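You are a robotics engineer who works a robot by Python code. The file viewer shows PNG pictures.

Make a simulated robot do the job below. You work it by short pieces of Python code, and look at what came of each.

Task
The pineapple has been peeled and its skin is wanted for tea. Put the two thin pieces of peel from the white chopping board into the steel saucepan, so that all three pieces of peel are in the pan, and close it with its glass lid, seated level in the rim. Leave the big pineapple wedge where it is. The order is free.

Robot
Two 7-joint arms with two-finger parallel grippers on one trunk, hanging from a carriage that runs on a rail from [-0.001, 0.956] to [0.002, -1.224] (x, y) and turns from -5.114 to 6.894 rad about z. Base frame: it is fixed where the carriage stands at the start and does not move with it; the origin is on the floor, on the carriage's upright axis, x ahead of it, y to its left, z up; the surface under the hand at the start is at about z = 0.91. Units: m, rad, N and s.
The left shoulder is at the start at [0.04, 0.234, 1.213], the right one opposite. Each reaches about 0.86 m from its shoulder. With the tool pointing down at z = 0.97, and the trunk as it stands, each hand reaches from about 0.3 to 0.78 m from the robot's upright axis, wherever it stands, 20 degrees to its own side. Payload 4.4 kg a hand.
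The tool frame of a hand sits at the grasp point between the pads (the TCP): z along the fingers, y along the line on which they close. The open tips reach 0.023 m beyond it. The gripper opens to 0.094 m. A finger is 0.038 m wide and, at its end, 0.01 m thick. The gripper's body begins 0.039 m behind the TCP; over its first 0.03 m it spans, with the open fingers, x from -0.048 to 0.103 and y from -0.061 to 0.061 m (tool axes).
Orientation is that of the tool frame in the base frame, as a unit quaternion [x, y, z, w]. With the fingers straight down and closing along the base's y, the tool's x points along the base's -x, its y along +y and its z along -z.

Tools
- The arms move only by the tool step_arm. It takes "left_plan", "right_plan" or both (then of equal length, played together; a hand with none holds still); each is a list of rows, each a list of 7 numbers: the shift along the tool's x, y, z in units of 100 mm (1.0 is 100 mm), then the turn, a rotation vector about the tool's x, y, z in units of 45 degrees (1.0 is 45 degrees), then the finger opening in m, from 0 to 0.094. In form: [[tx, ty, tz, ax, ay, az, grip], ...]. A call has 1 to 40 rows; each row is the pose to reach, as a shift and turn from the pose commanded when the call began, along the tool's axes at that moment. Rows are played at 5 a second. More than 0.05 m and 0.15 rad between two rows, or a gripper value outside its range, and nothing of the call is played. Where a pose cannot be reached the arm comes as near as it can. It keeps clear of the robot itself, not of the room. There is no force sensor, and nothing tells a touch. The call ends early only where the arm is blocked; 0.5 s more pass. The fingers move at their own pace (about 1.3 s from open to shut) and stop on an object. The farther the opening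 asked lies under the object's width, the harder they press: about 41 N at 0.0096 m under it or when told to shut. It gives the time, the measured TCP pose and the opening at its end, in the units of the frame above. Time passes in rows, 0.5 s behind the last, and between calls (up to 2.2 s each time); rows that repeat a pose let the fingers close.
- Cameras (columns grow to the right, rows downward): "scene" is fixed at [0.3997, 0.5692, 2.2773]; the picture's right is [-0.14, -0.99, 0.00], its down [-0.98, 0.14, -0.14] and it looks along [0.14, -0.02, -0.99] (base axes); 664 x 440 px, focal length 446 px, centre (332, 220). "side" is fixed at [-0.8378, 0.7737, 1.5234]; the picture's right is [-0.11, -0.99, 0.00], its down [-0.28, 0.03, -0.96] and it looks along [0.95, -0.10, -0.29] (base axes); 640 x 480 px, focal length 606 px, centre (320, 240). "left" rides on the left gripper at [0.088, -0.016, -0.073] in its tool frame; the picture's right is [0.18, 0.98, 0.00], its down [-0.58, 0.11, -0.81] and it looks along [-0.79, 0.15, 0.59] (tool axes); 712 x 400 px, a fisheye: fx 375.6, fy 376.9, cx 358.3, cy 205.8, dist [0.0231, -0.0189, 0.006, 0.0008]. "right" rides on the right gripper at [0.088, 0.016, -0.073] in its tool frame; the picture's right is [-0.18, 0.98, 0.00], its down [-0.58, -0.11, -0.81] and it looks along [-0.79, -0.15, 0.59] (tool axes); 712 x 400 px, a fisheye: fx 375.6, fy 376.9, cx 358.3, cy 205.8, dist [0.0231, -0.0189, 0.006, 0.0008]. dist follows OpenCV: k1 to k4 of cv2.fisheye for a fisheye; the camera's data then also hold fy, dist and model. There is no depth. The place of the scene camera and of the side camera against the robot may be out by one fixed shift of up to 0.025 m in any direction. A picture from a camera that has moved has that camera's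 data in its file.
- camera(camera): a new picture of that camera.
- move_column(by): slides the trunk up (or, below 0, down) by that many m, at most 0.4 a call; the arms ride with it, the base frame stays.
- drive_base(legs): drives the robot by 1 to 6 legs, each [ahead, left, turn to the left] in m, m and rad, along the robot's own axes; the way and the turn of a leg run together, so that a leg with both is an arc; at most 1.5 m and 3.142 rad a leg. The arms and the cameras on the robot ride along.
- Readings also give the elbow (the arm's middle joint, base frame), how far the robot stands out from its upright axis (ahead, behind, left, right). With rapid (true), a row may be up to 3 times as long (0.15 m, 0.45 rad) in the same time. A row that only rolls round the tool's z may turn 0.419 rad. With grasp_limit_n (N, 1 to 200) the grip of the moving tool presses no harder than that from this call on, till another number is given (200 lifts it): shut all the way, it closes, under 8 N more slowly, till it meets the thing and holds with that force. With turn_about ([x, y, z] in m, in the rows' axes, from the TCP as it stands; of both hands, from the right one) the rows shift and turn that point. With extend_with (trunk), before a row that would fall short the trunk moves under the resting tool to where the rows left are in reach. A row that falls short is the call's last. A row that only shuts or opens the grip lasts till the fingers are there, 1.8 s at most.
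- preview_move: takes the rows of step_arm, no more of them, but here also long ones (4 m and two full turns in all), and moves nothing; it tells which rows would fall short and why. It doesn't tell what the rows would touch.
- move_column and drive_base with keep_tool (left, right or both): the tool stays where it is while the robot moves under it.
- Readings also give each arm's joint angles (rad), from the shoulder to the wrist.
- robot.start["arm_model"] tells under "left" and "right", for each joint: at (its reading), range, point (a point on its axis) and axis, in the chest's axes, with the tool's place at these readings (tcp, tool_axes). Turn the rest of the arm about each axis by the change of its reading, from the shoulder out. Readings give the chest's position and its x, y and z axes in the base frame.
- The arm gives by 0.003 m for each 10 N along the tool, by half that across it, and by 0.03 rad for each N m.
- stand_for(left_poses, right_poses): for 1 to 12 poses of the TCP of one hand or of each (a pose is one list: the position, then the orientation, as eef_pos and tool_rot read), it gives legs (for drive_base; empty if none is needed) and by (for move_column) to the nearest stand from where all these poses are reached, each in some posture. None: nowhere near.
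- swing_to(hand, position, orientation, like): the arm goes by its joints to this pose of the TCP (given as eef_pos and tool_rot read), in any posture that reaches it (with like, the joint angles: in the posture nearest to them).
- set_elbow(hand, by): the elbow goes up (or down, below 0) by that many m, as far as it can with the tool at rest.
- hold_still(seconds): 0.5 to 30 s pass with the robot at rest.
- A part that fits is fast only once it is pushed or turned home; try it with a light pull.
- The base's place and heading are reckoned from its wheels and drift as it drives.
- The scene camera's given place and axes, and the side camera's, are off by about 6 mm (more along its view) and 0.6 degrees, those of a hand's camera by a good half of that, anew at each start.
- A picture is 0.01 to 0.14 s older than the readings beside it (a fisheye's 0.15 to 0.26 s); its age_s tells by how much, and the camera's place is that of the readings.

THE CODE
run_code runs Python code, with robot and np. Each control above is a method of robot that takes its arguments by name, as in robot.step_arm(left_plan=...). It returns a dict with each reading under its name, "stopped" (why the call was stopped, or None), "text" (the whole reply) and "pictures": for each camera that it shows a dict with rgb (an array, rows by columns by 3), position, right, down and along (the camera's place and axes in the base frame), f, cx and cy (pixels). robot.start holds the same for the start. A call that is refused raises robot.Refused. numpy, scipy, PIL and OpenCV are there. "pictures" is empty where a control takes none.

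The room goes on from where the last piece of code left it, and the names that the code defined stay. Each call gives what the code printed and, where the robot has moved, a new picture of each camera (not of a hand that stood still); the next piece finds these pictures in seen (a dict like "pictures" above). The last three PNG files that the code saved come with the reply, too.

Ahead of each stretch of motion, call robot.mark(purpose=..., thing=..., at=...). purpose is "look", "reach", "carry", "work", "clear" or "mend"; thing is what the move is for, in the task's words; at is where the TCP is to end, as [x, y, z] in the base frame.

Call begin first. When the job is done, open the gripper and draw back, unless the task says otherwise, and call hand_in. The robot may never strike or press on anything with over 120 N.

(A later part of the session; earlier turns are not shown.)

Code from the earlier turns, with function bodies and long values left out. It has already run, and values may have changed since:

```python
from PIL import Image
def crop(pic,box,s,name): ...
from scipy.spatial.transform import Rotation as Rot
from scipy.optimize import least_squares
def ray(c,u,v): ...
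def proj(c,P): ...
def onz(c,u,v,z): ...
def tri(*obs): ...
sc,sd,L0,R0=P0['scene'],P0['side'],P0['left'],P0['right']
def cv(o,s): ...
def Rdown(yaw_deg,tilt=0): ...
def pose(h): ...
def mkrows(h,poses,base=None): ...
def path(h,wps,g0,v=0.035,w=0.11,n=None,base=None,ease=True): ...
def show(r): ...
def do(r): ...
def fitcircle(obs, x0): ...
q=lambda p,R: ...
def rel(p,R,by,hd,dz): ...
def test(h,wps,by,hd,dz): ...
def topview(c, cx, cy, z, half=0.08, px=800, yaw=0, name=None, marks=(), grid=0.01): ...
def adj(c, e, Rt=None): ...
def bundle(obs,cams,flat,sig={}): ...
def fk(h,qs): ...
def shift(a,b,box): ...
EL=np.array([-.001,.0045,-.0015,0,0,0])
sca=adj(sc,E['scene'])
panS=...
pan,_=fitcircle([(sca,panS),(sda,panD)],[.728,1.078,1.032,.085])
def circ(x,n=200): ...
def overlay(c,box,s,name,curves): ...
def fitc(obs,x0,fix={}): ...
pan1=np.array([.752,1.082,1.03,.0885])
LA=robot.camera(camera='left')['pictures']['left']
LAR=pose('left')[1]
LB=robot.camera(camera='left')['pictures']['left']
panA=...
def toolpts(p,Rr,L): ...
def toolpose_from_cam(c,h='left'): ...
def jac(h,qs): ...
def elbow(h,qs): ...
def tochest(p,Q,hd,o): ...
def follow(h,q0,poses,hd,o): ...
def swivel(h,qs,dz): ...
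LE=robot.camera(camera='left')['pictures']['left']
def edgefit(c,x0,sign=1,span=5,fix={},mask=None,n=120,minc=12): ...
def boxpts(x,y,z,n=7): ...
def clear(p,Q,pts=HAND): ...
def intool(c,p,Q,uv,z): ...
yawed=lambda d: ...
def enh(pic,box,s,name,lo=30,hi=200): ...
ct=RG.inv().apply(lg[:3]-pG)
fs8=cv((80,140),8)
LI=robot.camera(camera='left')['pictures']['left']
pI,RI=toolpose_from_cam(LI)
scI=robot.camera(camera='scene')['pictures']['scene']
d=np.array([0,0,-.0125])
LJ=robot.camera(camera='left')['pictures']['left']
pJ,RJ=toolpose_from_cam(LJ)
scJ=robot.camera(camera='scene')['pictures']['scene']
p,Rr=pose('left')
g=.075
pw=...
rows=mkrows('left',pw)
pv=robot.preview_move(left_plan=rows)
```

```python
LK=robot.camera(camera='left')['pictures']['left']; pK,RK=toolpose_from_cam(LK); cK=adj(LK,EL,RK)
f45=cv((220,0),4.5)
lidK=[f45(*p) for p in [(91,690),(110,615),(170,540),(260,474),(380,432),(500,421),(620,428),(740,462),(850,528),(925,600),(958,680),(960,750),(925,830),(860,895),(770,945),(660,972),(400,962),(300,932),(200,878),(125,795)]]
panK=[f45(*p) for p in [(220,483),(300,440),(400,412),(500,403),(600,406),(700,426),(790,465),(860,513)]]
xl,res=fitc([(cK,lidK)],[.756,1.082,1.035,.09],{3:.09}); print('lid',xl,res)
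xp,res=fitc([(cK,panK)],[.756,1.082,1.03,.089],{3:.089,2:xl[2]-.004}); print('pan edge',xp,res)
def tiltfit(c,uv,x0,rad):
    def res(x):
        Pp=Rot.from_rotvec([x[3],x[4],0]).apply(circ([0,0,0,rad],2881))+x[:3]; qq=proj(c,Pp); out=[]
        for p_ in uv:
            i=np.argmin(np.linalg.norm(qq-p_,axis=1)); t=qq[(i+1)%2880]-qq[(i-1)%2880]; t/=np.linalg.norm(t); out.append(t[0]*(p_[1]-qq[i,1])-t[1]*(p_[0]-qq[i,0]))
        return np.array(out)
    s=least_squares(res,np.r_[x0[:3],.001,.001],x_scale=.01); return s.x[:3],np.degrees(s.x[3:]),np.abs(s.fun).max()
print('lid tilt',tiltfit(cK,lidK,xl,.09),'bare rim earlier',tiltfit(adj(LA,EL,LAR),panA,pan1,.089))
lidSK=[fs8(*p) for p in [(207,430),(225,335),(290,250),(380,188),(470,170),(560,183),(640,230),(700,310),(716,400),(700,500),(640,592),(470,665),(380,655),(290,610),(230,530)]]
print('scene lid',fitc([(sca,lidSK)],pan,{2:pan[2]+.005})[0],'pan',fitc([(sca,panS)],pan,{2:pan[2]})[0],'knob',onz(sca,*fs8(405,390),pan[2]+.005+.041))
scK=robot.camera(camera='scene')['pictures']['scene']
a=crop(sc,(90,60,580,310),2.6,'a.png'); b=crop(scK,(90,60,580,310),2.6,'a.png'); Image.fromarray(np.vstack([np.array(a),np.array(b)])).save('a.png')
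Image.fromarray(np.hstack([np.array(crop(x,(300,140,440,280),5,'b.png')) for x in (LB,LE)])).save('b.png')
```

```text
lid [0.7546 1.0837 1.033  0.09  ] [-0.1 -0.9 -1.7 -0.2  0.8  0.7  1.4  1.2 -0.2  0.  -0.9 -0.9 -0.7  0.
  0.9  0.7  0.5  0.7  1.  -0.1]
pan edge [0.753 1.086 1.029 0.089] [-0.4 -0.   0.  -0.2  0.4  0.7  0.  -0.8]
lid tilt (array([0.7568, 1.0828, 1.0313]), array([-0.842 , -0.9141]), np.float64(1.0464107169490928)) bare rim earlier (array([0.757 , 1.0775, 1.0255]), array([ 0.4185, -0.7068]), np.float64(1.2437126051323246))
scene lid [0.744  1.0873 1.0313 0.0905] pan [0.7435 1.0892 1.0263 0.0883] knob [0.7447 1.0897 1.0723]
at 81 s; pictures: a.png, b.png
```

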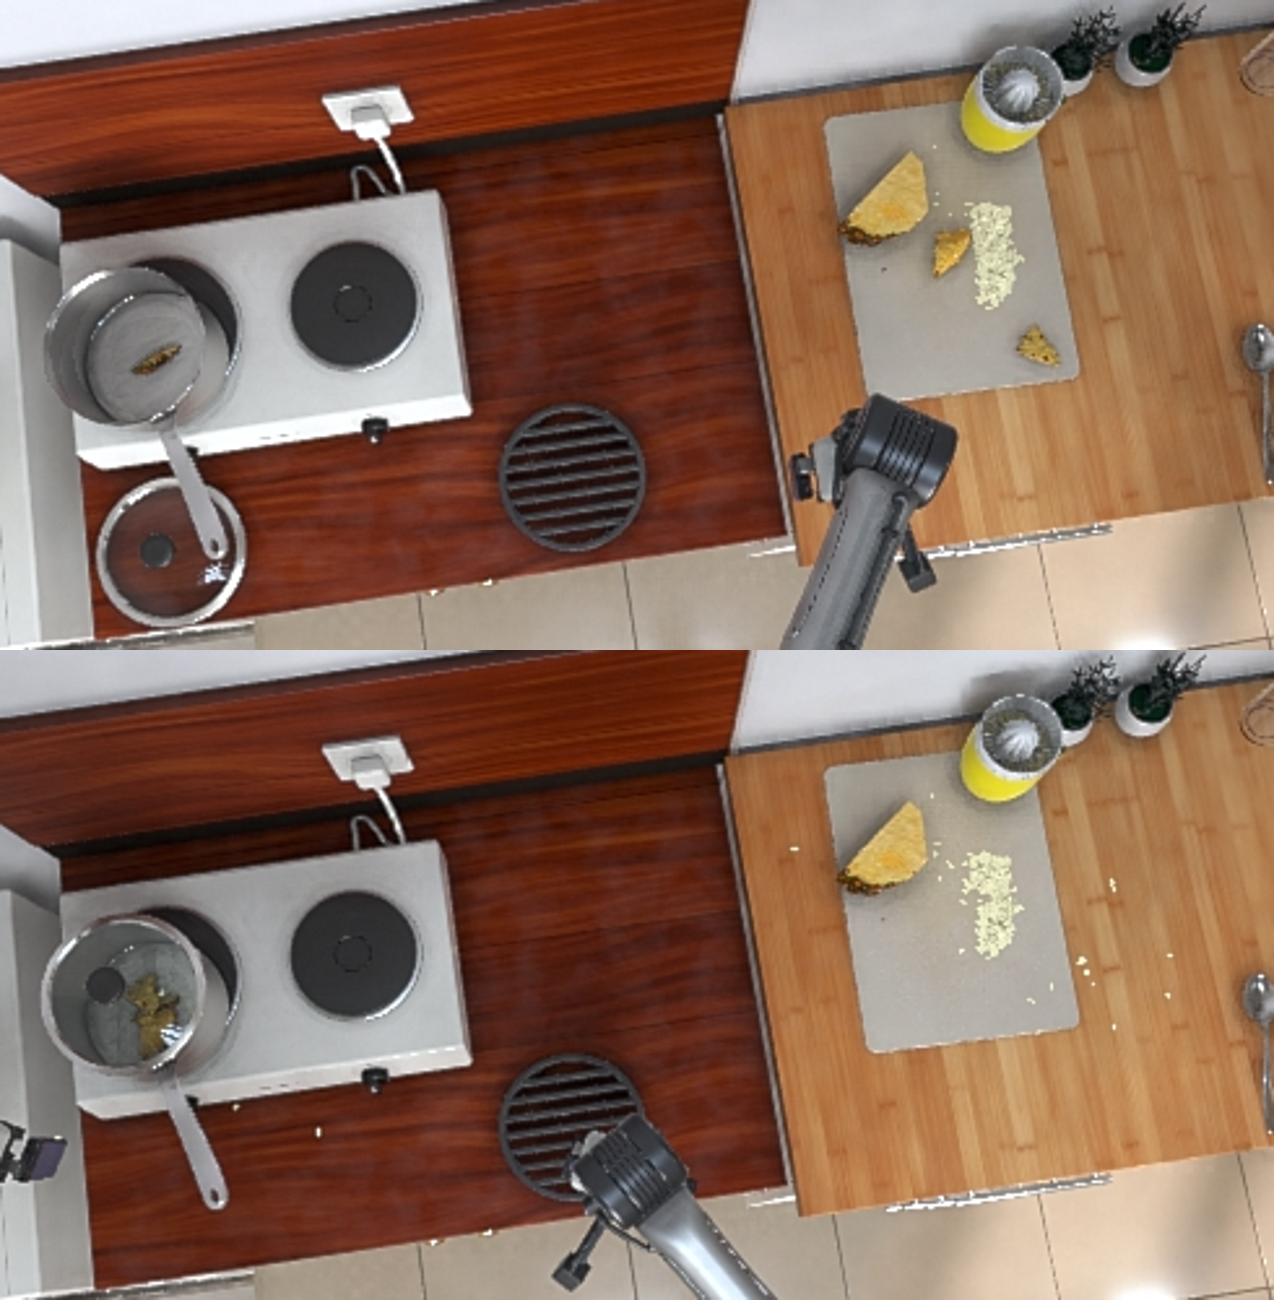

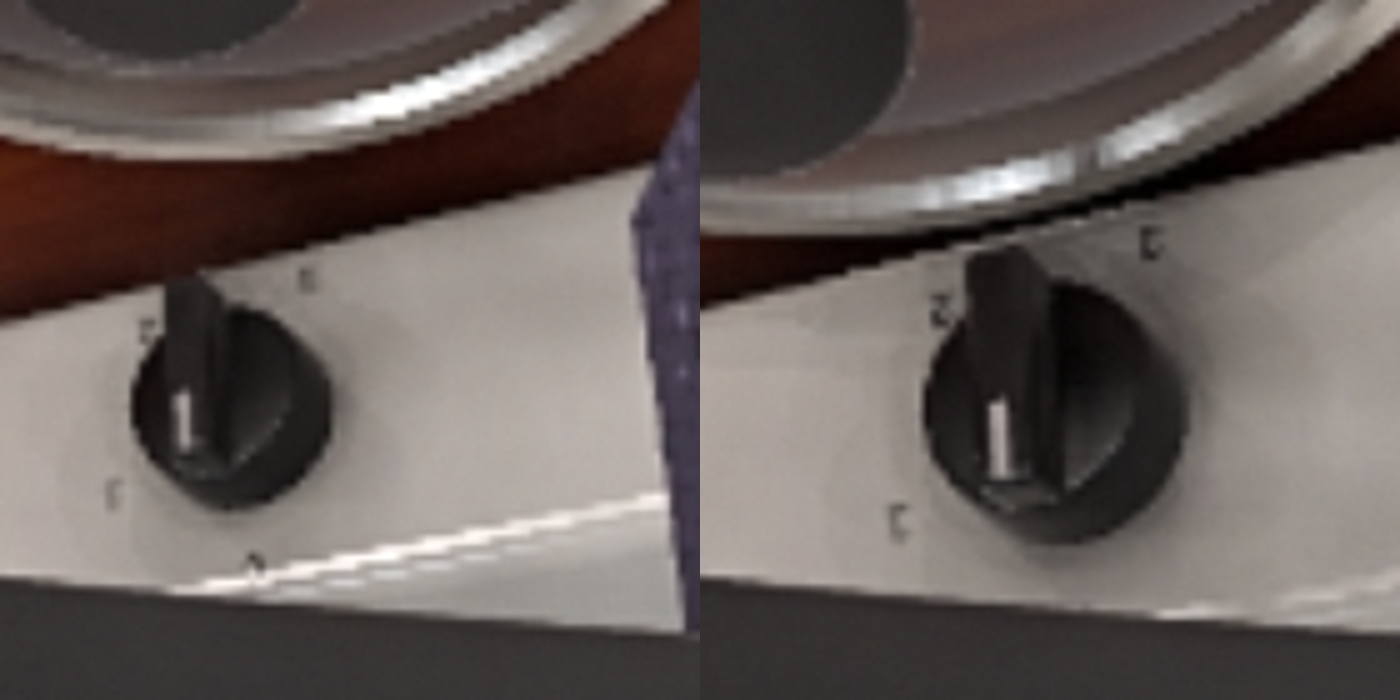

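Request:
hand_in()

```text
Handed in.
```

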